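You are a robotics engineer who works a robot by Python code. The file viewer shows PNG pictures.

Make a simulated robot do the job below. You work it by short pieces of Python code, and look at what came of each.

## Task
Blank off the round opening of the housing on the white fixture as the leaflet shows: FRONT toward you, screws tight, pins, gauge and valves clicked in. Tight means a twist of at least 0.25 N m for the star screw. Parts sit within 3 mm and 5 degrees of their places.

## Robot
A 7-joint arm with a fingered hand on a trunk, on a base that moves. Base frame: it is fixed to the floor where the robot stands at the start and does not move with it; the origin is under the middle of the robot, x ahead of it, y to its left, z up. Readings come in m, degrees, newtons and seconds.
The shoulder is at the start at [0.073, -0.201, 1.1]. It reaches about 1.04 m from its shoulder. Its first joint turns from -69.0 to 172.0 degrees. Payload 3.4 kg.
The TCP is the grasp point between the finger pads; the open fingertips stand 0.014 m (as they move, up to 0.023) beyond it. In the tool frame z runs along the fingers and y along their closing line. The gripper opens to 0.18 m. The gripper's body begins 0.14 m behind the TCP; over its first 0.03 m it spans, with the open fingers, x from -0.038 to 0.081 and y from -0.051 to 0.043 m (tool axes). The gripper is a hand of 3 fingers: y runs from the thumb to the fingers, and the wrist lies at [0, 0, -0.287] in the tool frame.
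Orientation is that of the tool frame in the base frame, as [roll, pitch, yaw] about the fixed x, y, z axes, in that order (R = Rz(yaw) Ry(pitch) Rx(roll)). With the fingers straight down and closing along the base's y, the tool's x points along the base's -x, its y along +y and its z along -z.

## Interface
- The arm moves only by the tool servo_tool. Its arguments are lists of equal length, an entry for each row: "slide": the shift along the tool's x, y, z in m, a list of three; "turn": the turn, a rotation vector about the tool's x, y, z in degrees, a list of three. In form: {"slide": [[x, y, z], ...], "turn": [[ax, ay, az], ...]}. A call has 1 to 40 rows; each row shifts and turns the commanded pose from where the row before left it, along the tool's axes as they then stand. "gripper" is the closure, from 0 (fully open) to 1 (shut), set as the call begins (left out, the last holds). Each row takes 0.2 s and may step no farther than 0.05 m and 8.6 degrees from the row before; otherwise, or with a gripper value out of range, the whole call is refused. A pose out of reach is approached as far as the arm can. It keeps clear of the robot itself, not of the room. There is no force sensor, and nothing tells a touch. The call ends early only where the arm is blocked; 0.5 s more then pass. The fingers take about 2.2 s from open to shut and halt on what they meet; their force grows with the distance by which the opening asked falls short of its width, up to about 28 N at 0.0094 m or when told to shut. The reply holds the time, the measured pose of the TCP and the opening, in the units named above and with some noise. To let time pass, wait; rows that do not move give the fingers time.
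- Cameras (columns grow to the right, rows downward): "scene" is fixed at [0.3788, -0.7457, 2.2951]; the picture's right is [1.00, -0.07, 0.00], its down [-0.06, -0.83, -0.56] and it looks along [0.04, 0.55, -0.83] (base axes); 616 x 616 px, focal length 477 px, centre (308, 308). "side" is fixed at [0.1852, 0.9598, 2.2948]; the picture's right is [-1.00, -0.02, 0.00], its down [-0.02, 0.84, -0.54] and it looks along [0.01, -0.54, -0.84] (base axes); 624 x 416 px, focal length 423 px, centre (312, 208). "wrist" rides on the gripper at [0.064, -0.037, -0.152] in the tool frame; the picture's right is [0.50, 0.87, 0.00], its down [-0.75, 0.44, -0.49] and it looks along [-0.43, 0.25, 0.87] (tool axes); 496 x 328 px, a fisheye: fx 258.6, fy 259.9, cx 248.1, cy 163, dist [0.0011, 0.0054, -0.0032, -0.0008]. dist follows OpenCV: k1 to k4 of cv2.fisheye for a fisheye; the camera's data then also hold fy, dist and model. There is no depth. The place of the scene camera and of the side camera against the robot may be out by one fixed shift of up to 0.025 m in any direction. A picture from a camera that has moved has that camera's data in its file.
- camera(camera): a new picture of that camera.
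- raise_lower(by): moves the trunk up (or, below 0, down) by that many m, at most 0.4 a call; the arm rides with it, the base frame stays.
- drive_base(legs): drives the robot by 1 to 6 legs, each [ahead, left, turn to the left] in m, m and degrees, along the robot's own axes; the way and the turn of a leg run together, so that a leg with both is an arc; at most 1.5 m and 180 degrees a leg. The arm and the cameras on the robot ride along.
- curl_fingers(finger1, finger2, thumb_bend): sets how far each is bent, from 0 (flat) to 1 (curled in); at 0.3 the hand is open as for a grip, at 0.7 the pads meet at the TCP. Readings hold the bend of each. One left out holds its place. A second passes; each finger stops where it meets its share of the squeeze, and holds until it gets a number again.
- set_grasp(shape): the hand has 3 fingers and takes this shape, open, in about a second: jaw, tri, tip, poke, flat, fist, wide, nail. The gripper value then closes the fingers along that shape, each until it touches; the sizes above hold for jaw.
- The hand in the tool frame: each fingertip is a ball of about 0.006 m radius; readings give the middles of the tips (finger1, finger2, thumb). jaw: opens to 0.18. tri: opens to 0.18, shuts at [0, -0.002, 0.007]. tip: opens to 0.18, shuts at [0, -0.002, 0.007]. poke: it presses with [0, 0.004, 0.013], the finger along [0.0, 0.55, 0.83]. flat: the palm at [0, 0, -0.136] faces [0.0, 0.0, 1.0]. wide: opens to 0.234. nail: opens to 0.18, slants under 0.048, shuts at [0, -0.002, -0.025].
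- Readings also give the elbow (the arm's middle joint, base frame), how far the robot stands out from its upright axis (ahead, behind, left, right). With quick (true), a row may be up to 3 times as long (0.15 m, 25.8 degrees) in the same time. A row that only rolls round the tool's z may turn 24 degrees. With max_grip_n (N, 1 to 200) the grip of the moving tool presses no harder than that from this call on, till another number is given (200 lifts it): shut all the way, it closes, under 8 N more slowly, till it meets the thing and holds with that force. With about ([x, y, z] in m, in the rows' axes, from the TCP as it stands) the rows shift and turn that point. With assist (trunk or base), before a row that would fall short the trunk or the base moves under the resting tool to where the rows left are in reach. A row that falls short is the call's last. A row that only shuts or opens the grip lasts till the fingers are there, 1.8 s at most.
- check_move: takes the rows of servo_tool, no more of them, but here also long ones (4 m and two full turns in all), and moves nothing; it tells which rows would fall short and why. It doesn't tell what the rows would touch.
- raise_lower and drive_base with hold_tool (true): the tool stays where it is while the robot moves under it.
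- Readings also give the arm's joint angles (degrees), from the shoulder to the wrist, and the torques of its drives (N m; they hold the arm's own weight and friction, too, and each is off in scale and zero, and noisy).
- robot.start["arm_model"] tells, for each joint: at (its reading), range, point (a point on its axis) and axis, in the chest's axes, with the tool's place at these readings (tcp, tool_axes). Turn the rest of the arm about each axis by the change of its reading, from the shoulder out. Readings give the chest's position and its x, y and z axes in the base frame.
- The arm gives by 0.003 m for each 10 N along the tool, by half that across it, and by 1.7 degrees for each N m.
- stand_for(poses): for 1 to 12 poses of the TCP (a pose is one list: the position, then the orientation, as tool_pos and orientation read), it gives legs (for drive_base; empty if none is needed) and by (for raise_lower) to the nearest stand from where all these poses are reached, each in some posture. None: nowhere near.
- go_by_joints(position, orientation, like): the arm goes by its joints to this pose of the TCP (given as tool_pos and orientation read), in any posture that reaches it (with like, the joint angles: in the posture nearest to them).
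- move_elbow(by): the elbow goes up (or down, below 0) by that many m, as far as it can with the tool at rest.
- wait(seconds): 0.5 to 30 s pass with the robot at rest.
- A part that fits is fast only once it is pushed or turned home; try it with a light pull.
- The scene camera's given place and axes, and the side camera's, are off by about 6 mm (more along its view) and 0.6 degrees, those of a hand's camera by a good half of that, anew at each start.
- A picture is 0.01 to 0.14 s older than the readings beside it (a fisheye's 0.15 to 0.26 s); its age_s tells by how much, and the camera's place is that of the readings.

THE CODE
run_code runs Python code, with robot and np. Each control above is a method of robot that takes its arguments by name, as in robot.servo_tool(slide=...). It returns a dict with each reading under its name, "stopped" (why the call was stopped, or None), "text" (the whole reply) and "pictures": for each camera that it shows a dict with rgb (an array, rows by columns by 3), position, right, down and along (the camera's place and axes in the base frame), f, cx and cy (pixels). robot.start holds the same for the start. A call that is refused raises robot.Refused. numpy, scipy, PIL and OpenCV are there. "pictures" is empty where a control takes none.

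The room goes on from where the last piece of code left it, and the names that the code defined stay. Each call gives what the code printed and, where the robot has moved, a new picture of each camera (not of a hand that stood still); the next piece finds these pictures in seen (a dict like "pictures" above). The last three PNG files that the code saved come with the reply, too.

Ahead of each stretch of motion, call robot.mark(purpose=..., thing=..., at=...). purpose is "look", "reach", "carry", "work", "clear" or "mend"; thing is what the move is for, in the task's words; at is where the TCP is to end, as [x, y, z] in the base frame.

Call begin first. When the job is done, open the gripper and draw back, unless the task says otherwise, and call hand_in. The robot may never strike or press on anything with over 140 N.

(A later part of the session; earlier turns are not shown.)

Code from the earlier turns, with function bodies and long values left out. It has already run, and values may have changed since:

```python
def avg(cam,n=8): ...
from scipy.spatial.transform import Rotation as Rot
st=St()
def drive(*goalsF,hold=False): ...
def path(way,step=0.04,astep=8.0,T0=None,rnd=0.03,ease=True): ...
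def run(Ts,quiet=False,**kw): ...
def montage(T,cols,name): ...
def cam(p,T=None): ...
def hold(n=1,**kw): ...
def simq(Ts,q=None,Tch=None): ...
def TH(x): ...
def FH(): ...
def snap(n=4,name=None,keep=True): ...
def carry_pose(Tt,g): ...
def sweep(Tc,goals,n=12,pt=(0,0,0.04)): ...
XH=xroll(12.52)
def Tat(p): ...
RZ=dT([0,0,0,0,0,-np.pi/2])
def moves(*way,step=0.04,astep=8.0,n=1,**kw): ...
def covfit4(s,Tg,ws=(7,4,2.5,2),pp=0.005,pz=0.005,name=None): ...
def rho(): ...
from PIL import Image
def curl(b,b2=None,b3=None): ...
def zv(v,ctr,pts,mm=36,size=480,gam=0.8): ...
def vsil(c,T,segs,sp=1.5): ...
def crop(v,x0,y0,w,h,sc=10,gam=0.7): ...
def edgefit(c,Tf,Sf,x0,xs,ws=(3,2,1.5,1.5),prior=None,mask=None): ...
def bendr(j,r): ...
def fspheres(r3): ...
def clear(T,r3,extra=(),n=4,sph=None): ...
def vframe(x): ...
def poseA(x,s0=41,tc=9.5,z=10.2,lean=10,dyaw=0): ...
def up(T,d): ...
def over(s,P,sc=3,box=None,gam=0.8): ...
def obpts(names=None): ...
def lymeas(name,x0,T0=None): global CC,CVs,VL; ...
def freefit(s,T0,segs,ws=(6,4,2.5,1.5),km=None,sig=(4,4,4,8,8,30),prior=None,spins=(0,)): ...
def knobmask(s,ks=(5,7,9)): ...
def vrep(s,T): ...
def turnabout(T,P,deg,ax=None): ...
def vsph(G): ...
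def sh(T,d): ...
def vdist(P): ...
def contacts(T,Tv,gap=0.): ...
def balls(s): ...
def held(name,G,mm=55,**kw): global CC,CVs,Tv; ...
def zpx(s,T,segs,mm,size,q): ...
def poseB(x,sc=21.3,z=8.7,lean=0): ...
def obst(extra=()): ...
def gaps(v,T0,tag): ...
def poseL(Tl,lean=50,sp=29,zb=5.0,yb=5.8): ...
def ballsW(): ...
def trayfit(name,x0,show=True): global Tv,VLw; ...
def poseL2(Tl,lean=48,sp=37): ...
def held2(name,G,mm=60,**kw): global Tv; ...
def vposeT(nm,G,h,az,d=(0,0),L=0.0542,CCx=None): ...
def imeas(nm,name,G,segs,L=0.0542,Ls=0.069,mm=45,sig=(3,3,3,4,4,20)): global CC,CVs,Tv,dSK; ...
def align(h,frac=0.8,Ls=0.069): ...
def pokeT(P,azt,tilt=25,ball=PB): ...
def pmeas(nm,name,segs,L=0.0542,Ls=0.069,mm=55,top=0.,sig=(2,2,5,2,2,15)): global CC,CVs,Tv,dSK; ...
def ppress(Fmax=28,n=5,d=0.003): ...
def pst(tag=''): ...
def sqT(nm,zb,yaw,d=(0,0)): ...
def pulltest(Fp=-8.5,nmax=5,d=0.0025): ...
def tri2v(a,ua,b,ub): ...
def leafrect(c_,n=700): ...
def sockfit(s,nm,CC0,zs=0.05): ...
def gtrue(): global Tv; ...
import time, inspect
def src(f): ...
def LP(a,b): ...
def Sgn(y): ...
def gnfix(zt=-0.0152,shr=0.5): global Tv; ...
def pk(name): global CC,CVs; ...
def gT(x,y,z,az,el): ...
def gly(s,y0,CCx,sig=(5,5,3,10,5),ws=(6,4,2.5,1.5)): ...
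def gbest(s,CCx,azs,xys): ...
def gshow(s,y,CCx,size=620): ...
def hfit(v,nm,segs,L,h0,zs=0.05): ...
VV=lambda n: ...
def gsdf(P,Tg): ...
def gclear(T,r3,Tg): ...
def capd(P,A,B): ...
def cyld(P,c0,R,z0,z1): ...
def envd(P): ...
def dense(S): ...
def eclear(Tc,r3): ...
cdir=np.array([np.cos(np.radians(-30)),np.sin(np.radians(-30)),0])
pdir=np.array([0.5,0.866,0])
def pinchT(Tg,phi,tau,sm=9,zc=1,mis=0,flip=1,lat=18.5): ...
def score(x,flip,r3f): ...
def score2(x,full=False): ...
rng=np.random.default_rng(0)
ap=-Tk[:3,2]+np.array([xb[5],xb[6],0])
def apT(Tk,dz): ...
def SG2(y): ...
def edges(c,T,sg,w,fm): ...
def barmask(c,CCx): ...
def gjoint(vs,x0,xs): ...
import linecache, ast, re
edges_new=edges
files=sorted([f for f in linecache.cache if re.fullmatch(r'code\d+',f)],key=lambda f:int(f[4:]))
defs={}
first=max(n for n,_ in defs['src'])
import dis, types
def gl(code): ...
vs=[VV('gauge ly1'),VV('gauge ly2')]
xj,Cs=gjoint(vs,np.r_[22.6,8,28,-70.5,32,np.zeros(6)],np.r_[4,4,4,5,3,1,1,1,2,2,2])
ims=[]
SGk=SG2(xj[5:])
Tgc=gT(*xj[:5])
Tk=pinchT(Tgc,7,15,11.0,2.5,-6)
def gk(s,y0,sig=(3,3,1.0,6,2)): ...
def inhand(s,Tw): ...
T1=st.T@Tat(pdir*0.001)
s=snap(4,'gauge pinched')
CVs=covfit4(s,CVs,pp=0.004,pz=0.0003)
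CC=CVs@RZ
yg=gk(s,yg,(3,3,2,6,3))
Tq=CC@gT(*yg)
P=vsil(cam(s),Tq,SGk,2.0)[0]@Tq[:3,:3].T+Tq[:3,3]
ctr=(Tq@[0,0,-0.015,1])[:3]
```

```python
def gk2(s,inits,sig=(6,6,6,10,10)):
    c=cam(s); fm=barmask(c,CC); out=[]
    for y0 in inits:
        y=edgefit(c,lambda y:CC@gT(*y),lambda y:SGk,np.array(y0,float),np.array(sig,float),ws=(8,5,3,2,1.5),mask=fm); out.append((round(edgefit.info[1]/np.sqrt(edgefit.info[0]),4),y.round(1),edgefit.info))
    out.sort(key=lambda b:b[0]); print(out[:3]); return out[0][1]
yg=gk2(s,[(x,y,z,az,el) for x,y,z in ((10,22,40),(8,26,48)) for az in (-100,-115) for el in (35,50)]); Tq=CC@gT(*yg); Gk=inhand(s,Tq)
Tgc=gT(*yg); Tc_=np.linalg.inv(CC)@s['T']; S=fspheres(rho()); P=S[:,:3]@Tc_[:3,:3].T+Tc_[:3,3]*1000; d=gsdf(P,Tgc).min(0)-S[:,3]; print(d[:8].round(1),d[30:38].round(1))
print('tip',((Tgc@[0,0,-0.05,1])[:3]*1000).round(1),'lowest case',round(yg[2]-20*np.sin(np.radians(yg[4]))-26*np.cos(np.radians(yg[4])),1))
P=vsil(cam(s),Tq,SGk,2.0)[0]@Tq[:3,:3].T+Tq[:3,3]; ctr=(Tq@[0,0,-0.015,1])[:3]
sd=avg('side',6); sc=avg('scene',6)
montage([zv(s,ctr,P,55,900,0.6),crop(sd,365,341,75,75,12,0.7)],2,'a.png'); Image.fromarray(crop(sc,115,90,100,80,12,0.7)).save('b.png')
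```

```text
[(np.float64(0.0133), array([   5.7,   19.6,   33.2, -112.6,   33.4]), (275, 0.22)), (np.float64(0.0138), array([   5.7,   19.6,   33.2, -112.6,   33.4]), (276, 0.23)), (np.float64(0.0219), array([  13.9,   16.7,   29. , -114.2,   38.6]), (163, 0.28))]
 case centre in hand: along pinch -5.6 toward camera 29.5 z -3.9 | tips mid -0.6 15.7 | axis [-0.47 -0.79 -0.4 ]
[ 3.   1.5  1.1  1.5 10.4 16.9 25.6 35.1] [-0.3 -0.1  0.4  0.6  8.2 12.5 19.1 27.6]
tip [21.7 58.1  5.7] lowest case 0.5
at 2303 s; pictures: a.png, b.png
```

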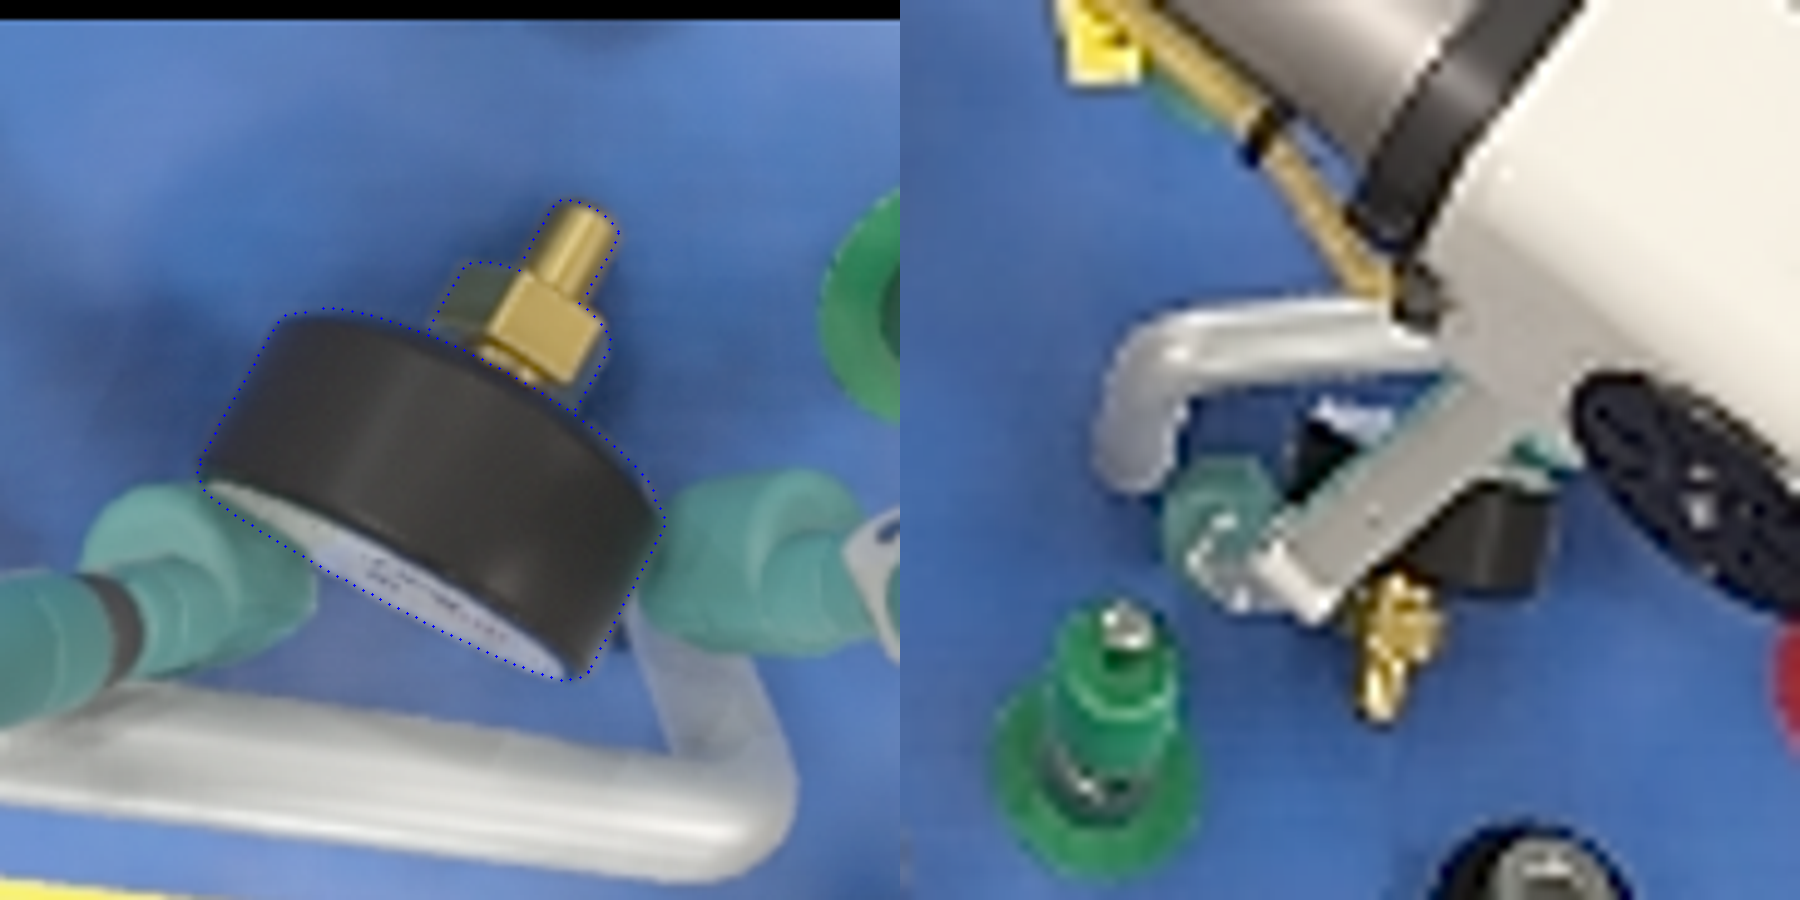

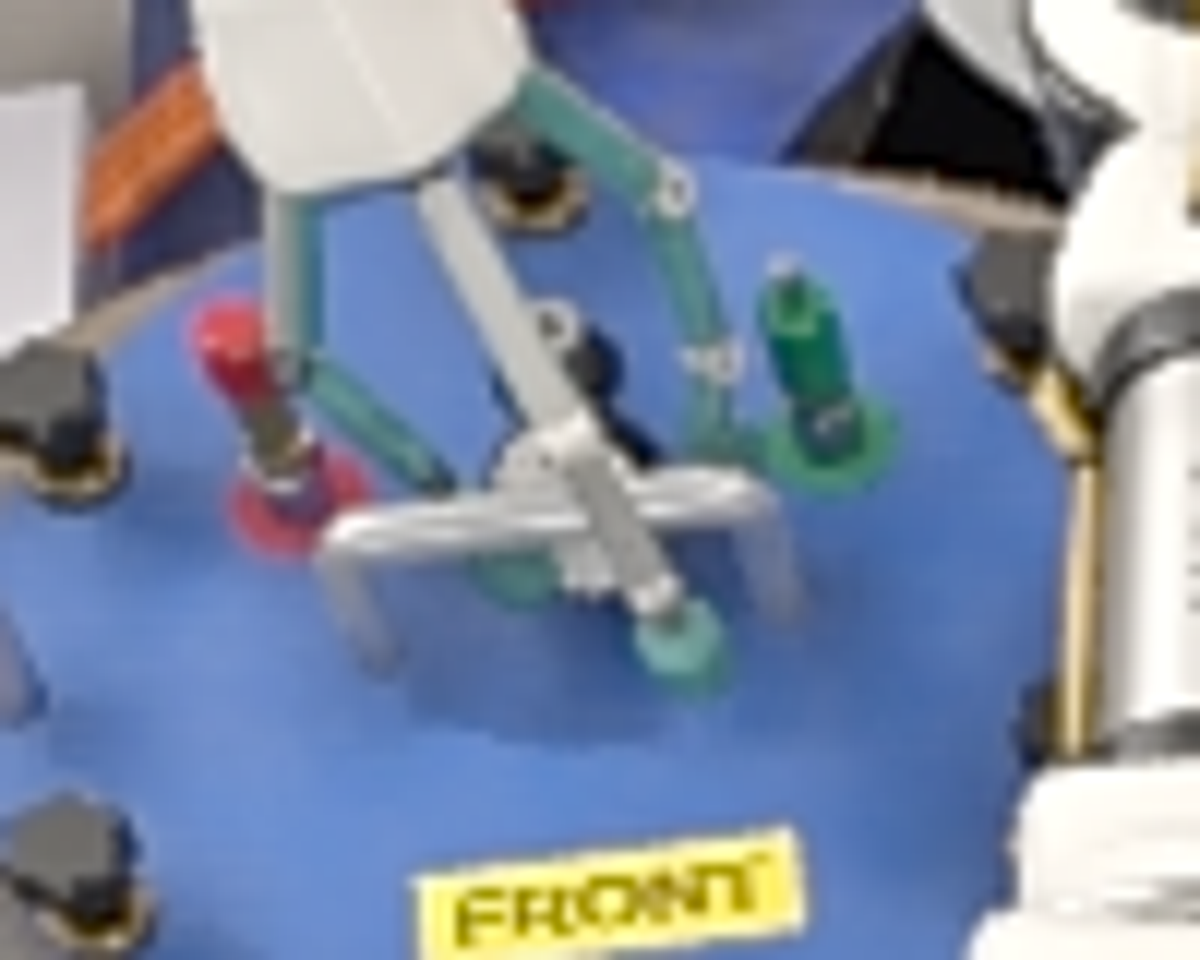

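```python
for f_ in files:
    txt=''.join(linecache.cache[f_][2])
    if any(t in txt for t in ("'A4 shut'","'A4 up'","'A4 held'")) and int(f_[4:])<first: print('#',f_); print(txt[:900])
for v in st.views:
    if v.get('name') in('ly grip2','B shut','B shut2','A3 shut','A4 shut','A4 up','A4 held'): print(v['name'],np.round(np.hypot(*np.array(v['rd']['fingertips'])[:,:2].T)*1000,1))
print([j['range'] for j in robot.start['arm_model']['joints']] if isinstance(robot.start['arm_model'],dict) and 'joints' in robot.start['arm_model'] else robot.start['arm_model']); print(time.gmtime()[3:6])
```

```text
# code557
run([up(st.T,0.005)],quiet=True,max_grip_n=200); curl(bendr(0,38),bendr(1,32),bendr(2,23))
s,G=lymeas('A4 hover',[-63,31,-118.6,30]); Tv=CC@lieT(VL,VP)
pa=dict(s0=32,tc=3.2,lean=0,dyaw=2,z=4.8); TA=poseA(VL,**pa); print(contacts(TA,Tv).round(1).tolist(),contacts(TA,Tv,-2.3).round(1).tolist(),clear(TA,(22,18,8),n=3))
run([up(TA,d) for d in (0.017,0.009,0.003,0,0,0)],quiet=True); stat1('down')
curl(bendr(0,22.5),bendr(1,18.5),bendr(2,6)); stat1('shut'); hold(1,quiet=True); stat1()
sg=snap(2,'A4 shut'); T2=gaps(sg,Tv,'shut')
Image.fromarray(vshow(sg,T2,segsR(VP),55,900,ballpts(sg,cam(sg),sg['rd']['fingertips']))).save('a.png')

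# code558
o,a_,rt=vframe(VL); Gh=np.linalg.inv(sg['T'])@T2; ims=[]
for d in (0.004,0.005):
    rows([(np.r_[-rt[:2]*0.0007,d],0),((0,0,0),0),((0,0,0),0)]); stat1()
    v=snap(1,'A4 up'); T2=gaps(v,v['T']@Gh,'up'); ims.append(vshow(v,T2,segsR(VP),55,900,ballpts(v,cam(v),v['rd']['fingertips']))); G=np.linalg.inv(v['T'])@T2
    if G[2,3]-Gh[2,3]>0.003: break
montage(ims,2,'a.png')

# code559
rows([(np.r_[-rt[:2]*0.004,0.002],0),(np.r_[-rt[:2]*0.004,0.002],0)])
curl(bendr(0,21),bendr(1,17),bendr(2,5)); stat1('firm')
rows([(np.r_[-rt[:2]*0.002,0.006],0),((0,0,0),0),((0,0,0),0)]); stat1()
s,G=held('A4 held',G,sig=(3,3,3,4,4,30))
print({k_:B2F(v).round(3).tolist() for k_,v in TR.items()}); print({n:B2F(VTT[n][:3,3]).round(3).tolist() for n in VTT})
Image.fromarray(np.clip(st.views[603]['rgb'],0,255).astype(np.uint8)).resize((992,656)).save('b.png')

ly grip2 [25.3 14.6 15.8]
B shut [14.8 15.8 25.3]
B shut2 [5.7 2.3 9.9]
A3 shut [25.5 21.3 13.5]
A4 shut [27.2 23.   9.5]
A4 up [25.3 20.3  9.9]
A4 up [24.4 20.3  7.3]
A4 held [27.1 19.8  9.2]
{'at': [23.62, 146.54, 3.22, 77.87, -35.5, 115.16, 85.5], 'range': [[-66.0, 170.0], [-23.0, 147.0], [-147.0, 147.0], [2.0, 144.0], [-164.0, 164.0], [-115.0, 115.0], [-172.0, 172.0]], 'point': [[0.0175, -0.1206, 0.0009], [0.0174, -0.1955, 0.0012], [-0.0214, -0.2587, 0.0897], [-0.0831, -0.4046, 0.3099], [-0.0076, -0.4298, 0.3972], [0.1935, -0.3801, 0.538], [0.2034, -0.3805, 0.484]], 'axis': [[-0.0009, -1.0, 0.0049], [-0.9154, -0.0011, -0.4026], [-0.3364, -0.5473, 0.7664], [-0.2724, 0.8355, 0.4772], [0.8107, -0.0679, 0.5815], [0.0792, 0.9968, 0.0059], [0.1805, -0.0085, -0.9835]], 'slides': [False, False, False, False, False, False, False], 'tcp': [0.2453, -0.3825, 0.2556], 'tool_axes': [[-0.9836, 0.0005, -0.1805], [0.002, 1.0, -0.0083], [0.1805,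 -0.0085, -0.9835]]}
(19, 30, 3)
at 2303 s; pictures: none, as the robot has not moved
```

```python
Tc0=np.linalg.inv(CC)@st.T
def wT(d,e=(0,0)): T=Tc0.copy(); T[:3,3]+=(ap*d+np.r_[e,0])/1000; return T
for d,e in ((0,(0,0)),(6,(0.5,0.5)),(13,(1,1)),(22,(1,1)),(32,(1,1)),(48,(1,1))):
    T=wT(d,e); S=dense(fspheres(rho())); P=S[:,:3]@T[:3,:3].T+T[:3,3]*1000; print(d,(gsdf(P,Tgc).min(0)-S[:,3]).min().round(1),{k_:v for k_,v in eclear(T,rho()).items() if v<14})
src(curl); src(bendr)
```

```text
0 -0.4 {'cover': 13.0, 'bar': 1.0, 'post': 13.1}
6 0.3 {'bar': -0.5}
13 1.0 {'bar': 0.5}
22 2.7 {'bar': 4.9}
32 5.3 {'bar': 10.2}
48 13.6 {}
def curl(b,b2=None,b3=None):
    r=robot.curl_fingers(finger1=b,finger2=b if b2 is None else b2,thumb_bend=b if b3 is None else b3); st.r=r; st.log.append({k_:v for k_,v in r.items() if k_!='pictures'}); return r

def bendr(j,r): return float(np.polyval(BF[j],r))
at 2303 s; pictures: none, as the robot has not moved
```

```python
robot.mark(purpose='mend',thing='gauge',at=[round(float(x),3) for x in (CC@wT(62,(2,2)))[:3,3]])
run([CC@wT(d,e) for d,e in ((3,(0,1.5)),(8,(0,2.5)),(14,(0.5,2.5)),(22,(1,2.5)),(32,(2,2)),(46,(2,2)),(58,(2,2)),(58,(2,2)),(58,(2,2)),(58,(2,2)))],quiet=True); print(FH().round(1),rho())
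s=snap(4,'gauge ly4'); CVs=covfit4(s,CVs,pp=0.004,pz=0.0003); CC=CVs@RZ
yg=gk2(s,[(x,y,32,az,33.3) for x,y,az in ((5.7,19.6,-112),(15,17,-100),(24,16,-90),(30,16,-80))],sig=(5,5,0.7,10,1)); Tq=CC@gT(*yg)
P=vsil(cam(s),Tq,SGk,2.0)[0]@Tq[:3,:3].T+Tq[:3,3]; ctr=(Tq@[0,0,-0.015,1])[:3]
montage([zv(s,ctr,P,55,900,0.6),zv(s,ctr,None,95,900,0.6)],2,'a.png')
```

```text
[-0.1 -0.7 -0.2] [30.6 55.3 31.8]
  cover [-0.2 -0.5  2.1] turn -0.35 n [101, 15, 0] med 0.11
[(np.float64(0.0132), array([   5.8,   19.1,   32. , -113.2,   34. ]), (207, 0.19)), (np.float64(0.0232), array([   9.7,   12.5,   13.4, -113.4,   28.7]), (178, 0.31)), (np.float64(0.0395), array([ 28.1,   6.1,   9.2, -88.8,  14.6]), (113, 0.42))]
at 2305 s; pictures: scene, wrist, side, a.png
```

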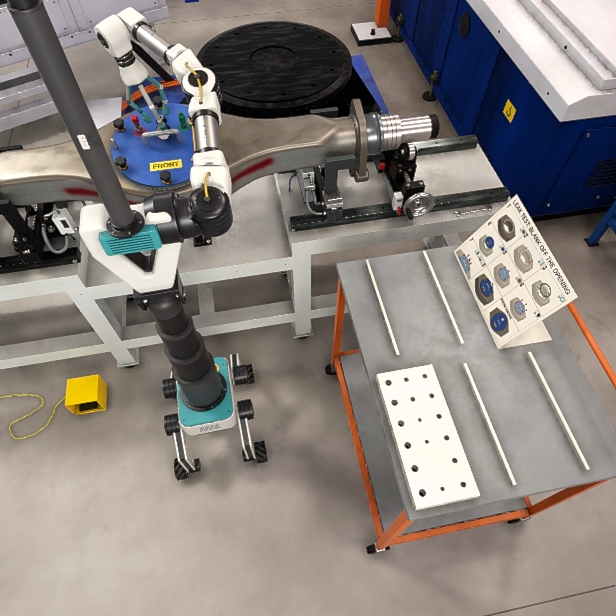

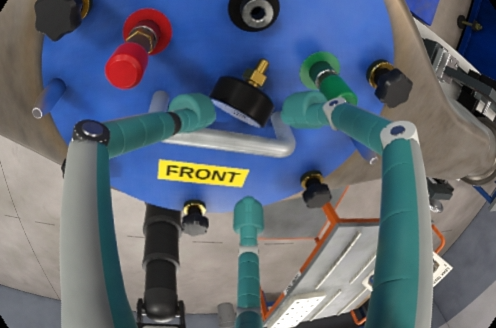

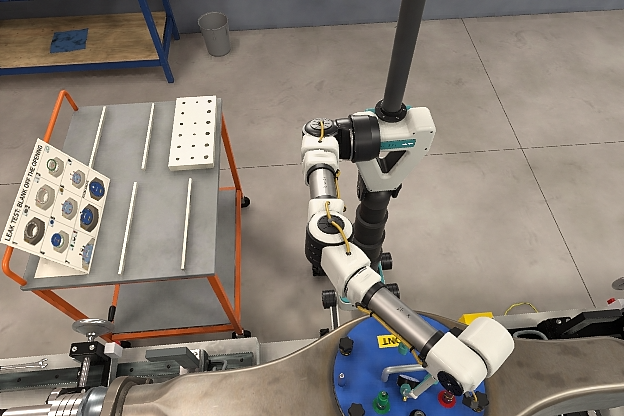

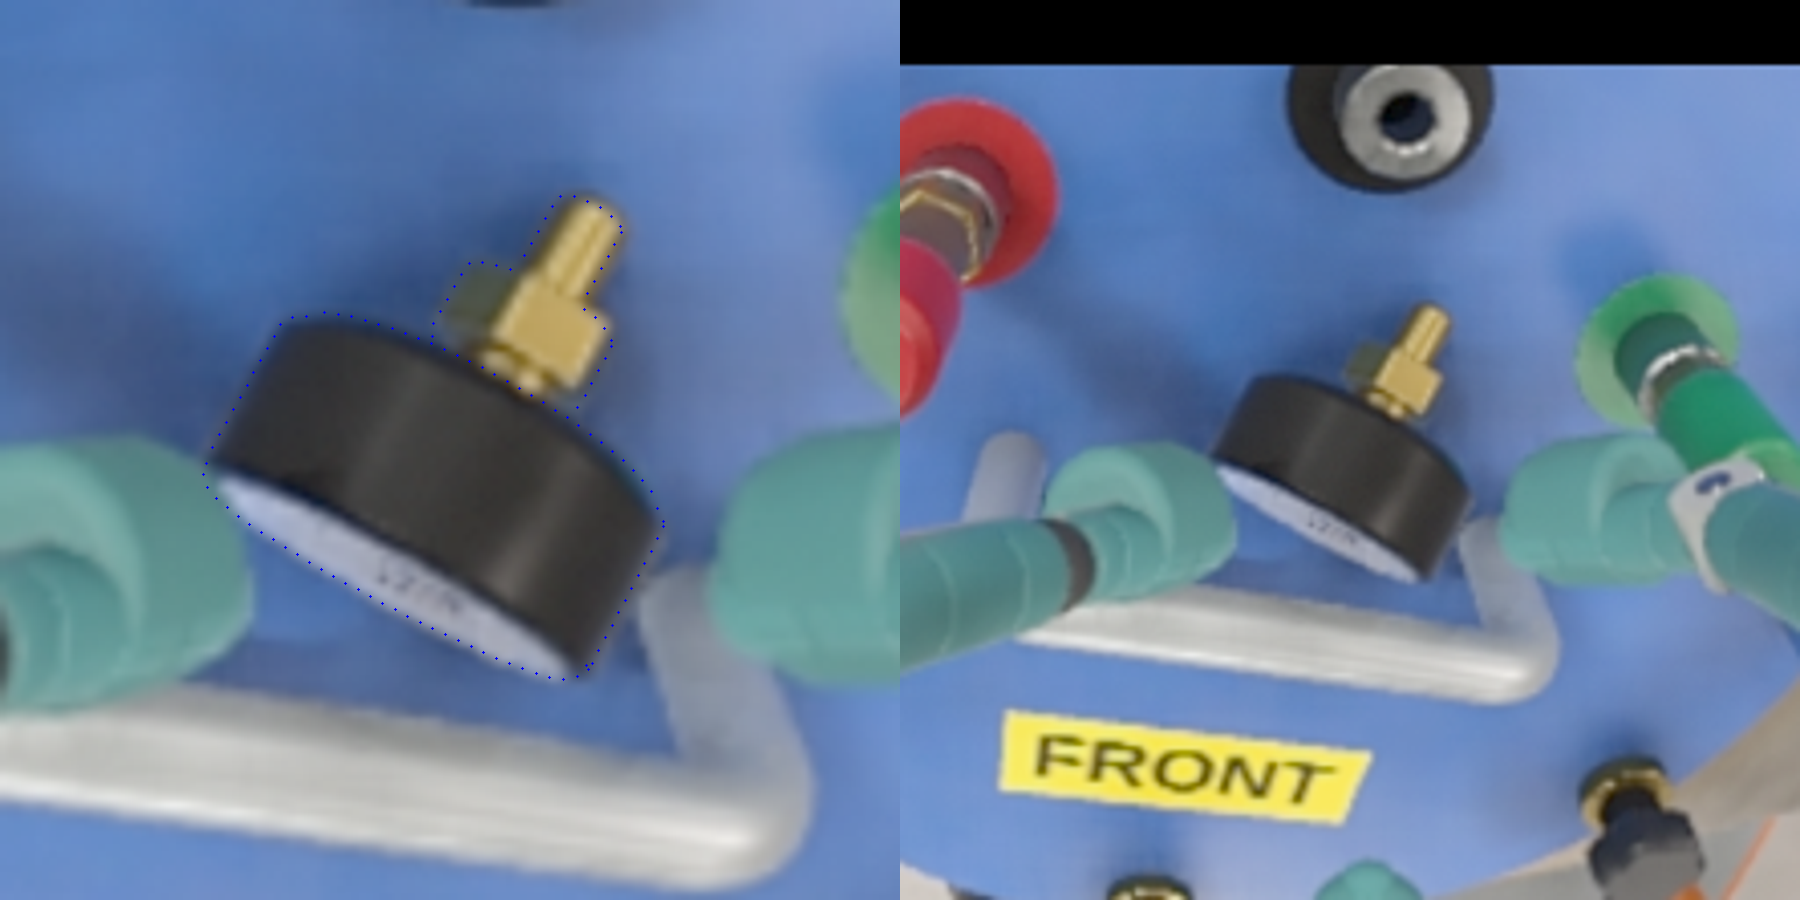

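```python
def gsdf(P,Tg):
    L=(P-Tg[:3,3]*1000)@Tg[:3,:3]; r=np.hypot(L[:,0],L[:,1]); z=-L[:,2]; D=[]
    for z0,z1,R in ((-2.4,20,26.2),(20,28,6.5),(27.5,36.3,10.2),(36.3,50.5,4.5)):
        dr=r-R; dz=np.maximum(z0-z,z-z1); D.append(np.where((dr>0)&(dz>0),np.hypot(dr,dz),np.maximum(dr,dz)))
    return np.array(D)
def auw(Tg):
    a=Tg[:3,2]; w=np.cross([0,0,1],a); w/=np.linalg.norm(w); return a,np.cross(a,w),w
def axT(Tg,tu,tw,phi,sb,top=1):
    "axial grip: tool tilted tu toward up, tw sideways; finger 'top' at phi from the top; balls' centre at depth sb"
    a,u,w=auw(Tg); t=a+u*np.tan(np.radians(tu))+w*np.tan(np.radians(tw)); t/=np.linalg.norm(t)
    d=u*np.cos(np.radians(phi))+w*np.sin(np.radians(phi)); d-=t*(t@d); fa=np.radians((30,150,-90)[top])
    R=Rot.align_vectors([-t,d],[[0,0,1],[np.cos(fa),np.sin(fa),0]])[0].as_matrix(); T=np.eye(4); T[:3,:3]=R; T[:3,3]=(Tg[:3,3]*1000-sb*a-R@[0,0,7])/1000; return T
def gcl(T,r3,Tg):
    S=dense(fspheres(r3)); P=S[:,:3]@T[:3,:3].T+T[:3,3]*1000; return (gsdf(P,Tg).min(0)-S[:,3]).min()
def axscore(x,Tg,full=False):
    T=axT(Tg,*x[:4]); ap_=-T[:3,2]+np.array([x[4],x[5],0]); m=[]; out=[]
    for dz in (0,10,22,36,55):
        T2=T.copy(); T2[:3,3]+=ap_*dz/1000; e=eclear(T2,[37.5]*3); g_=gcl(T2,[37.5]*3,Tg); m+=[min(e.values()),g_+2]; out.append((dz,round(g_,1),{k_:v for k_,v in e.items() if v<10}))
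    return out if full else min(m)
def opt(fn,lo,hi,n0=250,n1=100,its=5):
    lo=np.array(lo,float); hi=np.array(hi,float); X=lo+(hi-lo)*rng.random((n0,len(lo))); sc_=np.array([fn(x) for x in X])
    for it in range(its):
        E=X[np.argsort(-sc_)[:12]]; X=np.vstack([E,np.clip(E[rng.integers(0,12,n1)]+rng.normal(size=(n1,len(lo)))*(hi-lo)*0.13*0.7**it,lo,hi)]); sc_=np.array([fn(x) for x in X])
    return sc_.max().round(1),X[sc_.argmax()]
t0=time.time()
for pos in ((6,45,-113),(6,55,-113),(0,65,-113),(12,62,-100)):
    Tg=gT(pos[0],pos[1],32,pos[2],33.3)
    for tum in (15,25):
        v,x=opt(lambda x:axscore(x,Tg),[0,-10,-20,13,-.25,-.1],[tum,10,20,17,.25,.4]); print(pos,tum,v,x.round(1),[o_[2] for o_ in axscore(x,Tg,True)][:3])
print(time.time()-t0)
```

```text
(6, 45, -113) 15 1.7 [  3.2 -10.    8.8  15.    0.   -0.1] [{'cover': 1.7, 'red': 7.2}, {'cover': 7.5}, {'bar': 4.3}]
(6, 45, -113) 25 1.1 [  0.  -10.    6.6  15.8   0.1  -0. ] [{'cover': 1.3, 'red': 8.8, 'knob': 9.0}, {'cover': 6.7}, {'bar': 5.8}]
(6, 55, -113) 15 0.1 [ 0.  -4.9  7.5 14.1 -0.2 -0.1] [{'cover': 0.1, 'red': 6.5}, {'cover': 5.5, 'red': 9.6}, {'bar': 7.2}]
(6, 55, -113) 25 2.0 [ 25.   -3.4 -17.4  15.1  -0.2  -0.1] [{'cover': 2.0, 'bar': 2.0, 'post': 2.2}, {'bar': 3.9, 'post': 5.5}, {'bar': 4.1, 'post': 6.3}]
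(0, 65, -113) 15 -0.9 [ 15.   -3.2 -18.1  13.5  -0.2   0. ] [{'cover': -0.9, 'bar': -0.7, 'post': 4.5}, {'cover': 6.5, 'bar': 1.7, 'post': 8.0}, {'bar': 4.3, 'post': 9.7}]
(0, 65, -113) 25 4.8 [ 25.   -0.5 -13.6  13.   -0.1  -0. ] [{'cover': 4.8, 'bar': 4.8, 'post': 7.8}, {'bar': 7.3}, {}]
(12, 62, -100) 15 -2.0 [  0.2 -10.   15.7  13.    0.   -0.1] [{'cover': -2.0, 'bar': 7.4, 'post': 6.1, 'red': 9.4}, {'cover': 3.5, 'post': 7.5}, {'bar': 7.1, 'post': 9.0}]
(12, 62, -100) 25 4.3 [25.   8.8 -2.2 13.   0.1 -0.1] [{'cover': 6.8, 'bar': 4.3, 'post': 6.1, 'green': 8.9}, {'bar': 6.3, 'post': 7.4}, {'bar': 8.1, 'post': 7.7}]
98.72441005706787
at 2305 s; pictures: none, as the robot has not moved
```

```python
Tgc=gT(5.8,19.3,32,-113,33.5)
def plateT(Tg,phi,psi,u0,w0=0,rr=19,mis=0):
    "finger2 on the dial, thumb and finger1 on the back at tip radius rr; balls u0 above the axis"
    a,u,w=auw(Tg); Rm=Rot.from_rotvec(a*np.radians(phi)); w2=Rm.apply(w); u2=Rm.apply(u)
    t=u2*np.cos(np.radians(psi))+a*np.sin(np.radians(psi)); w2=Rot.from_rotvec(t*np.radians(mis)).apply(w2)
    R=Rot.align_vectors([-t,w2],[[0,0,1],pdir])[0].as_matrix(); M=Tg[:3,3]*1000-26.8*a+u0*u2+w0*w2
    T=np.eye(4); T[:3,:3]=R; T[:3,3]=(M-R@(cdir*rr/2+[0,0,7]))/1000; return T
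def touch(T,Tg,r0=45):
    "radius at which each finger first touches, the sphere, the part, and the normal (a,u,w) on the gauge"
    out=[]; a,u,w=auw(Tg); rs=np.arange(r0,2,-0.5); SS=np.array([fspheres([r]*3) for r in rs])
    for j in range(3):
        S=SS[:,j*15:j*15+6]; P=S[...,:3]@T[:3,:3].T+T[:3,3]*1000; D=gsdf(P.reshape(-1,3),Tg).reshape(4,len(rs),6)-S[None,...,3]; d=D.min((0,2)); i=np.argmax(d<0); pt,sp=np.unravel_index(D[:,i].argmin(),(4,6))
        p=P[i,sp]; gr=np.array([(gsdf((p+e*.3)[None],Tg)[pt,0]-gsdf((p-e*.3)[None],Tg)[pt,0])/.6 for e in (a,u,w)]); out.append((float(rs[i]),int(sp),int(pt),(-gr).round(2).tolist()))
    return out
for phi,psi,u0,rr in ((0,0,6,19),(0,8,6,19),(0,-5,6,19),(-15,0,6,19),(-15,0,3,20),(0,0,0,20),(0,0,-4,22),(-25,0,3,20)):
    T=plateT(Tgc,phi,psi,u0,rr=rr); c_=touch(T,Tgc); r3=[c_[0][0]+8,c_[1][0]+3,c_[2][0]+8]; e=[eclear(T@Tat([0,0,-d/1000]),r3) for d in (0,8,16)]
    q=simq(path([CC@T@Tat([0,0,-0.05]),CC@T])); print((phi,psi,u0,rr),(-T[:3,2]).round(2),c_,{k_:min(x[k_] for x in e) for k_ in e[0] if min(x[k_] for x in e)<12},q[-1,5:8].round(1))
```

```text
(0, 0, 6, 19) [0.22 0.51 0.83] [(19.0, 2, 0, [1.0, -0.02, -0.03]), (25.5, 0, 0, [-1.0, 0.0, -0.0]), (19.0, 2, 0, [1.0, -0.02, 0.03])] {'bar': -0.0, 'green': -11.1} [102.5 -28.2   0. ]
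(0, 8, 6, 19) [0.17 0.4  0.9 ] [(21.5, 2, 0, [0.97, -0.15, -0.2]), (26.0, 0, 0, [-1.0, 0.0, -0.0]), (21.5, 2, 0, [0.97, -0.15, 0.2])] {'bar': -5.0, 'green': -10.6} [103.3 -12.6   0. ]
(0, -5, 6, 19) [0.24 0.57 0.78] [(17.5, 1, 0, [1.0, 0.0, -0.0]), (25.5, 0, 0, [-1.0, 0.0, -0.0]), (17.5, 1, 0, [1.0, 0.0, -0.0])] {'bar': 2.4, 'green': -11.6} [112.8 -31.7   8.9]
(-15, 0, 6, 19) [0.45 0.39 0.81] [(19.0, 2, 0, [1.0, -0.01, -0.03]), (25.5, 0, 0, [-1.0, 0.0, -0.0]), (19.0, 2, 0, [1.0, -0.03, 0.02])] {'cover': 8.8, 'bar': -1.6, 'green': -11.7} [ 98.8 -13.3   0. ]
(-15, 0, 3, 20) [0.45 0.39 0.81] [(20.0, 2, 0, [1.0, 0.0, -0.0]), (25.0, 0, 0, [-1.0, 0.0, -0.0]), (20.0, 2, 0, [1.0, 0.0, -0.0])] {'cover': 6.2, 'bar': -3.5, 'green': -10.9} [ 98.4 -13.    0. ]
(0, 0, 0, 20) [0.22 0.51 0.83] [(20.0, 3, 0, [0.97, -0.14, -0.21]), (25.0, 0, 0, [-1.0, 0.0, -0.0]), (20.0, 3, 0, [0.97, -0.14, 0.21])] {'cover': 9.0, 'bar': -3.8, 'green': -12.9} [100.8 -27.6   0. ]
(0, 0, -4, 22) [0.22 0.51 0.83] [(22.5, 3, 0, [0.97, -0.1, -0.22]), (24.0, 0, 0, [-1.0, 0.0, -0.0]), (22.5, 3, 0, [0.97, -0.1, 0.22])] {'cover': 5.5, 'bar': -6.7, 'green': -14.8, 'sock': 11.9} [ 99.6 -27.1   0. ]
(-25, 0, 3, 20) [0.58 0.3  0.76] [(20.0, 2, 0, [1.0, 0.0, -0.0]), (25.0, 0, 0, [-1.0, 0.0, -0.0]), (20.0, 2, 0, [1.0, 0.0, -0.0])] {'cover': 2.7, 'bar': -4.9, 'green': -1.6} [ 89.7 -10.8   0. ]
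at 2305 s; pictures: none, as the robot has not moved
```

```python
R_out=[]
for phi in (10,20,30):
  for psi in (0,7):
    for mis in (0,10):
      for u0 in (7,10):
        T=plateT(Tgc,phi,psi,u0,rr=19,mis=mis); c_=touch(T,Tgc); r3=[c_[0][0]+6,c_[1][0]+2.5,c_[2][0]+6]; e=[eclear(T@Tat([0,0,-d/1000]),r3) for d in (0,8,16)]
        em={k_:min(x[k_] for x in e) for k_ in e[0] if min(x[k_] for x in e)<10}; q=simq([CC@T]*6) if False else simq(path([CC@T]))
        print((phi,psi,mis,u0),(-T[:3,2]).round(2),[(x[0],x[1],x[2],x[3][1]) for x in c_],em,q[-1,5:8].round(0))
```

```text
(10, 0, 0, 7) [0.05 0.57 0.82] [(19.0, 2, 0, -0.08), (25.5, 0, 0, 0.0), (19.0, 2, 0, -0.05)] {'bar': 1.6, 'green': 0.6} [114. -32.  14.]
(10, 0, 0, 10) [0.05 0.57 0.82] [(18.5, 2, 0, -0.23), (25.5, 0, 0, 0.0), (18.5, 2, 0, -0.16)] {'bar': 3.6, 'green': 2.8} [114. -32.  15.]
(10, 0, 10, 7) [0.05 0.57 0.82] [(16.5, 0, 2, -0.59), (26.0, 0, 0, 0.0), (26.5, 1, 0, -0.07)] {'bar': -0.3, 'green': 5.4} [114. -42.  13.]
(10, 0, 10, 10) [0.05 0.57 0.82] [(14.0, 0, 2, -0.74), (26.0, 0, 0, 0.0), (25.5, 1, 0, -0.13)] {'bar': 1.8, 'green': 7.7} [114. -42.  14.]
(10, 7, 0, 7) [0.01 0.47 0.88] [(21.0, 2, 0, -0.2), (25.5, 0, 0, 0.0), (21.0, 2, 0, -0.13)] {'bar': -2.4, 'green': 2.1} [111. -23.   0.]
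(10, 7, 0, 10) [0.01 0.47 0.88] [(20.0, 2, 0, -0.33), (25.5, 0, 0, 0.0), (20.0, 2, 0, -0.23)] {'bar': -0.1, 'green': 4.1} [112. -24.   0.]
(10, 7, 10, 7) [0.01 0.47 0.88] [(16.5, 0, 2, -0.6), (26.5, 0, 0, 0.0), (27.5, 1, 0, -0.1)] {'bar': -4.4, 'green': 6.0} [111. -33.   0.]
(10, 7, 10, 10) [0.01 0.47 0.88] [(15.5, 2, 0, -0.09), (26.5, 0, 0, 0.0), (26.5, 1, 0, -0.16)] {'bar': -2.2, 'green': 8.1} [112. -34.   0.]
(20, 0, 0, 7) [-0.11  0.61  0.78] [(19.0, 2, 0, -0.09), (25.5, 0, 0, 0.0), (19.0, 2, 0, -0.04)] {'cover': 8.9, 'bar': 2.1} [115. -32.  33.]
(20, 0, 0, 10) [-0.11  0.61  0.78] [(18.5, 2, 0, -0.26), (25.5, 0, 0, 0.0), (18.5, 2, 0, -0.12)] {'bar': 4.1} [115. -32.  34.]
(20, 0, 10, 7) [-0.11  0.61  0.78] [(16.5, 0, 2, -0.72), (26.0, 0, 0, 0.0), (26.5, 1, 0, -0.02)] {'cover': 7.5, 'bar': 1.0} [115. -42.  32.]
(20, 0, 10, 10) [-0.11  0.61  0.78] [(14.0, 0, 2, -0.84), (26.0, 0, 0, 0.0), (25.5, 1, 0, -0.07)] {'bar': 3.2} [115. -42.  33.]
(20, 7, 0, 7) [-0.15  0.51  0.85] [(21.0, 2, 0, -0.23), (25.5, 0, 0, 0.0), (21.0, 2, 0, -0.09)] {'cover': 8.2, 'bar': -1.9} [115. -34.  11.]
(20, 7, 0, 10) [-0.15  0.51  0.85] [(20.0, 2, 0, -0.37), (25.5, 0, 0, 0.0), (20.0, 2, 0, -0.17)] {'bar': 0.4} [115. -34.  12.]
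(20, 7, 10, 7) [-0.15  0.51  0.85] [(16.5, 0, 2, -0.73), (26.5, 0, 0, 0.0), (27.5, 1, 0, -0.03)] {'cover': 7.2, 'bar': -3.0} [115. -44.  10.]
(20, 7, 10, 10) [-0.15  0.51  0.85] [(15.5, 2, 0, -0.1), (26.5, 0, 0, 0.0), (26.5, 1, 0, -0.08)] {'bar': -1.0} [115. -44.  11.]
(30, 0, 0, 7) [-0.27  0.64  0.72] [(19.0, 2, 0, -0.1), (25.5, 0, 0, 0.0), (19.0, 2, 0, -0.02)] {'cover': 5.6, 'bar': 2.4} [115. -31.  53.]
(30, 0, 0, 10) [-0.27  0.64  0.72] [(18.5, 2, 0, -0.28), (25.5, 0, 0, 0.0), (18.5, 2, 0, -0.07)] {'cover': 8.1, 'bar': 4.4} [115. -31.  54.]
(30, 0, 10, 7) [-0.27  0.64  0.72] [(16.5, 0, 2, -0.83), (26.0, 0, 0, 0.0), (26.5, 1, 0, 0.02)] {'cover': 3.2, 'bar': 2.1} [115. -41.  52.]
(30, 0, 10, 10) [-0.27  0.64  0.72] [(14.0, 0, 2, -0.92), (26.0, 0, 0, 0.0), (25.5, 1, 0, -0.01)] {'cover': 6.0, 'bar': 4.3} [115. -41.  53.]
(30, 7, 0, 7) [-0.31  0.54  0.78] [(21.0, 2, 0, -0.25), (25.5, 0, 0, 0.0), (21.0, 2, 0, -0.04)] {'cover': 4.7, 'bar': -1.7} [115. -34.  29.]
(30, 7, 0, 10) [-0.31  0.54  0.78] [(20.0, 2, 0, -0.39), (25.5, 0, 0, 0.0), (20.0, 2, 0, -0.1)] {'cover': 7.4, 'bar': 0.5} [115. -34.  31.]
(30, 7, 10, 7) [-0.31  0.54  0.78] [(16.5, 0, 2, -0.83), (26.5, 0, 0, 0.0), (27.5, 1, 0, 0.04)] {'cover': 2.9, 'bar': -1.9} [115. -44.  28.]
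(30, 7, 10, 10) [-0.31  0.54  0.78] [(15.5, 2, 0, -0.1), (26.5, 0, 0, 0.0), (26.5, 1, 0, -0.0)] {'cover': 5.6, 'bar': 0.1} [115. -44.  30.]
at 2305 s; pictures: none, as the robot has not moved
```

```python
Tpl=plateT(Tgc,16,0,8,rr=19); Tw=CC@Tpl; Tw_hi=Tw@Tat([0,0,-0.05]); Tw_up=sh(Tw,(0,30,20))
for g in ((-0.039,-0.649,91),(0.06,-0.62,91),(0.15,-0.62,91),(0.25,-0.62,91),(0.15,-0.60,105),(-0.04,-0.60,91),(0.1,-0.6,80)):
    q=simq(path([carry_pose(T,g) for T in (Tw_hi,Tw,Tw_up)])); print(g,q[-1,:7].round(),'q6max',q[:,5].max().round(),'err',q[-12:,7].max().round(1))
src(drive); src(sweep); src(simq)
```

```text
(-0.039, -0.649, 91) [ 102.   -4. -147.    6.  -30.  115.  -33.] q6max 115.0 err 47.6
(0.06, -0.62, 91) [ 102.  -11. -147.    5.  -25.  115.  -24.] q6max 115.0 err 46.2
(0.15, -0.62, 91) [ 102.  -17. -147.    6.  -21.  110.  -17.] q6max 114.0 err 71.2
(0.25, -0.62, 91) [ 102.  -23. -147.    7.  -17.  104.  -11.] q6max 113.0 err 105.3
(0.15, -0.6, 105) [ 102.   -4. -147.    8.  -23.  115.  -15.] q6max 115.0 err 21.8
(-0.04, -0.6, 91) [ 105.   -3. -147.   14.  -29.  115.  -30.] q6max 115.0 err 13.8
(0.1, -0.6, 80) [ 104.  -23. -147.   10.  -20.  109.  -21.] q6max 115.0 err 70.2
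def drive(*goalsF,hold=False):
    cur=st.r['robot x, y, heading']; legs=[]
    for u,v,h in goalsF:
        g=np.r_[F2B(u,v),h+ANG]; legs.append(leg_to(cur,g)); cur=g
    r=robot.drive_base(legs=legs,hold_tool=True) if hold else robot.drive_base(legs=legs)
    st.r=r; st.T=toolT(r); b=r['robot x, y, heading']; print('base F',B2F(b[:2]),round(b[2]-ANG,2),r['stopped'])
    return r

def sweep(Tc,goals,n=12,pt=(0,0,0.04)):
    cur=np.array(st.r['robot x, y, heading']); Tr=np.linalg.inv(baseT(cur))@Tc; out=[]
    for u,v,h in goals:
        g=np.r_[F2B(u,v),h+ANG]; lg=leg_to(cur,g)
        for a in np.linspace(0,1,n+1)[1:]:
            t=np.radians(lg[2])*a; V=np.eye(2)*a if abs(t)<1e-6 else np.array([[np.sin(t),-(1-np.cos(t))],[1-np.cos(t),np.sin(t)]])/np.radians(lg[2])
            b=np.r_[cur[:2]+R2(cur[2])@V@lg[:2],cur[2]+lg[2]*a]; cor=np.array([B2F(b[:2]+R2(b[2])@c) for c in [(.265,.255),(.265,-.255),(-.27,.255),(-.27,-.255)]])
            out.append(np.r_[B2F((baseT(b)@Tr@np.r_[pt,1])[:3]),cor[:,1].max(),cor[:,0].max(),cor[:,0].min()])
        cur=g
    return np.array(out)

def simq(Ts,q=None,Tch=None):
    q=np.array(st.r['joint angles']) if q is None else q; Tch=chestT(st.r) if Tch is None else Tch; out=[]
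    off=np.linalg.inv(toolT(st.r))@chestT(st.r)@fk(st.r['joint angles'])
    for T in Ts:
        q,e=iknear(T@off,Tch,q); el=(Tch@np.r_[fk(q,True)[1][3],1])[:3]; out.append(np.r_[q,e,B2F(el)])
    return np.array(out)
at 2305 s; pictures: none, as the robot has not moved
```

```python
for g in ((-0.10,-0.625,110),(-0.10,-0.645,122),(-0.05,-0.645,122),(-0.02,-0.655,135),(-0.15,-0.645,122),(0.02,-0.645,122)):
    Ts=[carry_pose(T,g) for T in (st.T,Tw_hi,Tw,Tw_up)]; q=simq(path(Ts)); sw=sweep(st.T,[g],8); print(g,q[-1,:7].round(),'q6max',q[-10:,5].max().round(),'err',q[-12:,7].max().round(1),'corner',sw[:,3].max().round(3),'elbow',q[-1,8:].round(2))
```

```text
(-0.1, -0.625, 110) [ 109.   33. -123.   37.  -58.  114.  -21.] q6max 115.0 err 0.0 corner -0.289 elbow [ 0.34 -0.29  1.49]
(-0.1, -0.645, 122) [ 114.   50. -125.   44.  -62.  114.  -18.] q6max 115.0 err 0.0 corner -0.285 elbow [ 0.43 -0.36  1.49]
(-0.05, -0.645, 122) [ 111.   45. -122.   42.  -60.  114.  -15.] q6max 115.0 err 0.0 corner -0.285 elbow [ 0.41 -0.34  1.48]
(-0.02, -0.655, 135) [ 120.   62. -127.   50.  -63.  113.  -10.] q6max 115.0 err 0.0 corner -0.287 elbow [ 0.48 -0.43  1.48]
(-0.15, -0.645, 122) [ 118.   54. -130.   45.  -62.  114.  -23.] q6max 115.0 err 0.0 corner -0.285 elbow [ 0.45 -0.39  1.49]
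(0.02, -0.645, 122) [ 108.   37. -120.   35.  -58.  114.  -13.] q6max 115.0 err 0.0 corner -0.285 elbow [ 0.36 -0.3   1.48]
at 2305 s; pictures: none, as the robot has not moved
```

```python
out=[]
for phi in (-15,0,10,20,30):
  for tau in (5,15,25,35):
    T=pinchT(Tgc,phi,tau,10,2.5,0); e=[eclear(T@Tat([0,0,-d/1000]),[41,56,41]) for d in (0,8,16,28)]+[eclear(T,[33,56,33])]
    em={k_:min(x[k_] for x in e) for k_ in e[0] if min(x[k_] for x in e)<12}; out.append((min(min(x.values()) for x in e),phi,tau,(-T[:3,2]).round(2),em))
out.sort(key=lambda o:-o[0])
for o_ in out[:7]:
    T=pinchT(Tgc,o_[1],o_[2],10,2.5,0); q=simq(path([CC@T])); print(o_,q[-1,3:8].round())
P=np.array([(Tgc@[0.026*np.cos(a),0.026*np.sin(a),0.0024,1])[:3]*1000 for a in np.linspace(0,6.28,60)]); print('rim to bar',envd(P)['bar'].min().round(1),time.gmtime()[3:6])
```

```text
(5.7, 20, 5, array([-0.14,  0.54,  0.83]), {'cover': 5.7, 'bar': 9.4, 'post': 11.7, 'green': 10.0}) [ 10. -43. 115. -29.   0.]
(5.6, 20, 15, array([-0.19,  0.39,  0.9 ]), {'cover': 5.6, 'bar': 8.4, 'post': 11.0, 'red': 7.1}) [ 38. -83. 110. -12.   0.]
(5.2, 10, 15, array([-0.03,  0.35,  0.94]), {'cover': 10.5, 'bar': 5.2, 'post': 6.5}) [ 48. -80. 104.  -5.   0.]
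(3.3, 10, 25, array([-0.09,  0.19,  0.98]), {'cover': 10.6, 'bar': 3.3, 'post': 4.8, 'red': 10.5}) [ 62. -85.  98.   3.   0.]
(2.6, 0, 15, array([0.12, 0.29, 0.95]), {'bar': 3.6, 'post': 2.6}) [ 57. -78.  97.  -0.   0.]
(1.5, 0, 5, array([0.19, 0.44, 0.88]), {'bar': 5.5, 'post': 3.6, 'green': 1.5}) [ 43. -73. 104.  -9.   0.]
(1.3, 10, 35, array([-0.14,  0.03,  0.99]), {'cover': 10.9, 'bar': 1.3, 'post': 3.0, 'red': 6.1}) [ 73. -92.  94.  11.   0.]
rim to bar 8.0 (19, 36, 41)
at 2305 s; pictures: none, as the robot has not moved
```

```python
Tk=pinchT(Tgc,14,13,10,1.5,0); ap=-Tk[:3,2]+np.array([0,0.05,0]); print([round(bendr(j,r),3) for j in (0,2) for r in (41.5,36.5,34,31)])
for d in (0,8,16,28,45):
    T=np.linalg.inv(CC)@apT(Tk,d); print(d,gcl(T,[41.5,55,41.5],Tgc).round(1),{k_:v for k_,v in eclear(T,[41.5,55,41.5]).items() if v<13})
pp_=path([apT(Tk,55),apT(Tk,22)],0.02); print(min(min(eclear(np.linalg.inv(CC)@T,[41.5,55,41.5]).values()) for T in pp_),simq(pp_)[:,5].max())
robot.mark(purpose='mend',thing='gauge',at=[round(float(x),3) for x in apT(Tk,0)[:3,3]])
st.r=robot.curl_fingers(finger1=bendr(0,41.5),thumb_bend=bendr(2,41.5)); print(rho())
moves(apT(Tk,55),apT(Tk,22),step=0.02,n=3); tau0=np.array(st.r['joint torques'])
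s=snap(4,'gauge ly5'); CVs=covfit4(s,CVs,pp=0.004,pz=0.0003); CC=CVs@RZ
yg=gk(s,[5.8,19.3,32,-113,33.5],(3,3,0.3,6,0.7)); Tgc=gT(*yg); Tk=pinchT(Tgc,14,13,10,1.5,0)
run([apT(Tk,d) for d in (16,9,4,0,0,0,0)],quiet=True); print(FH().round(1),rho())
s=snap(4,'gauge ly6'); CVs=covfit4(s,CVs,pp=0.004,pz=0.0003); CC=CVs@RZ
yg=gk(s,yg,(3,3,0.3,6,0.7)); Tq=CC@gT(*yg); Gk=inhand(s,Tq)
P=vsil(cam(s),Tq,SGk,2.0)[0]@Tq[:3,:3].T+Tq[:3,3]; ctr=(Tq@[0,0,-0.015,1])[:3]
montage([zv(s,ctr,P,55,900,0.6),zv(s,ctr,None,95,900,0.6)],2,'a.png')
```

```text
[0.545, 0.567, 0.578, 0.591, 0.552, 0.573, 0.584, 0.597]
0 4.1 {'cover': 7.4, 'bar': 8.3, 'post': 8.2, 'green': 11.3}
8 3.8 {'bar': 10.6, 'post': 11.1}
16 5.3 {'bar': 12.9}
28 10.3 {}
45 21.4 {}
14.8 112.27100579858428
[41.9 55.3 40.8]
  cover [0.7 0.9 0.6] turn -0.35 n [105, 0, 3] med 0.06
gauge [   5.8   20.1   32.4 -113.7   34.2] (293, 0.12)
[0.  0.1 0.2] [41.9 55.3 40.8]
  cover [ 1.1 -0.6  0.8] turn -0.35 n [101, 0, 11] med 0.07
gauge [   5.7   21.1   34.1 -114.2   35.5] (334, 0.19)
 case centre in hand: along pinch 1.3 toward camera 18.5 z -0.6 | tips mid 0.6 20.5 | axis [-0.   -0.97 -0.25]
at 2309 s; pictures: scene, wrist, side, a.png
```

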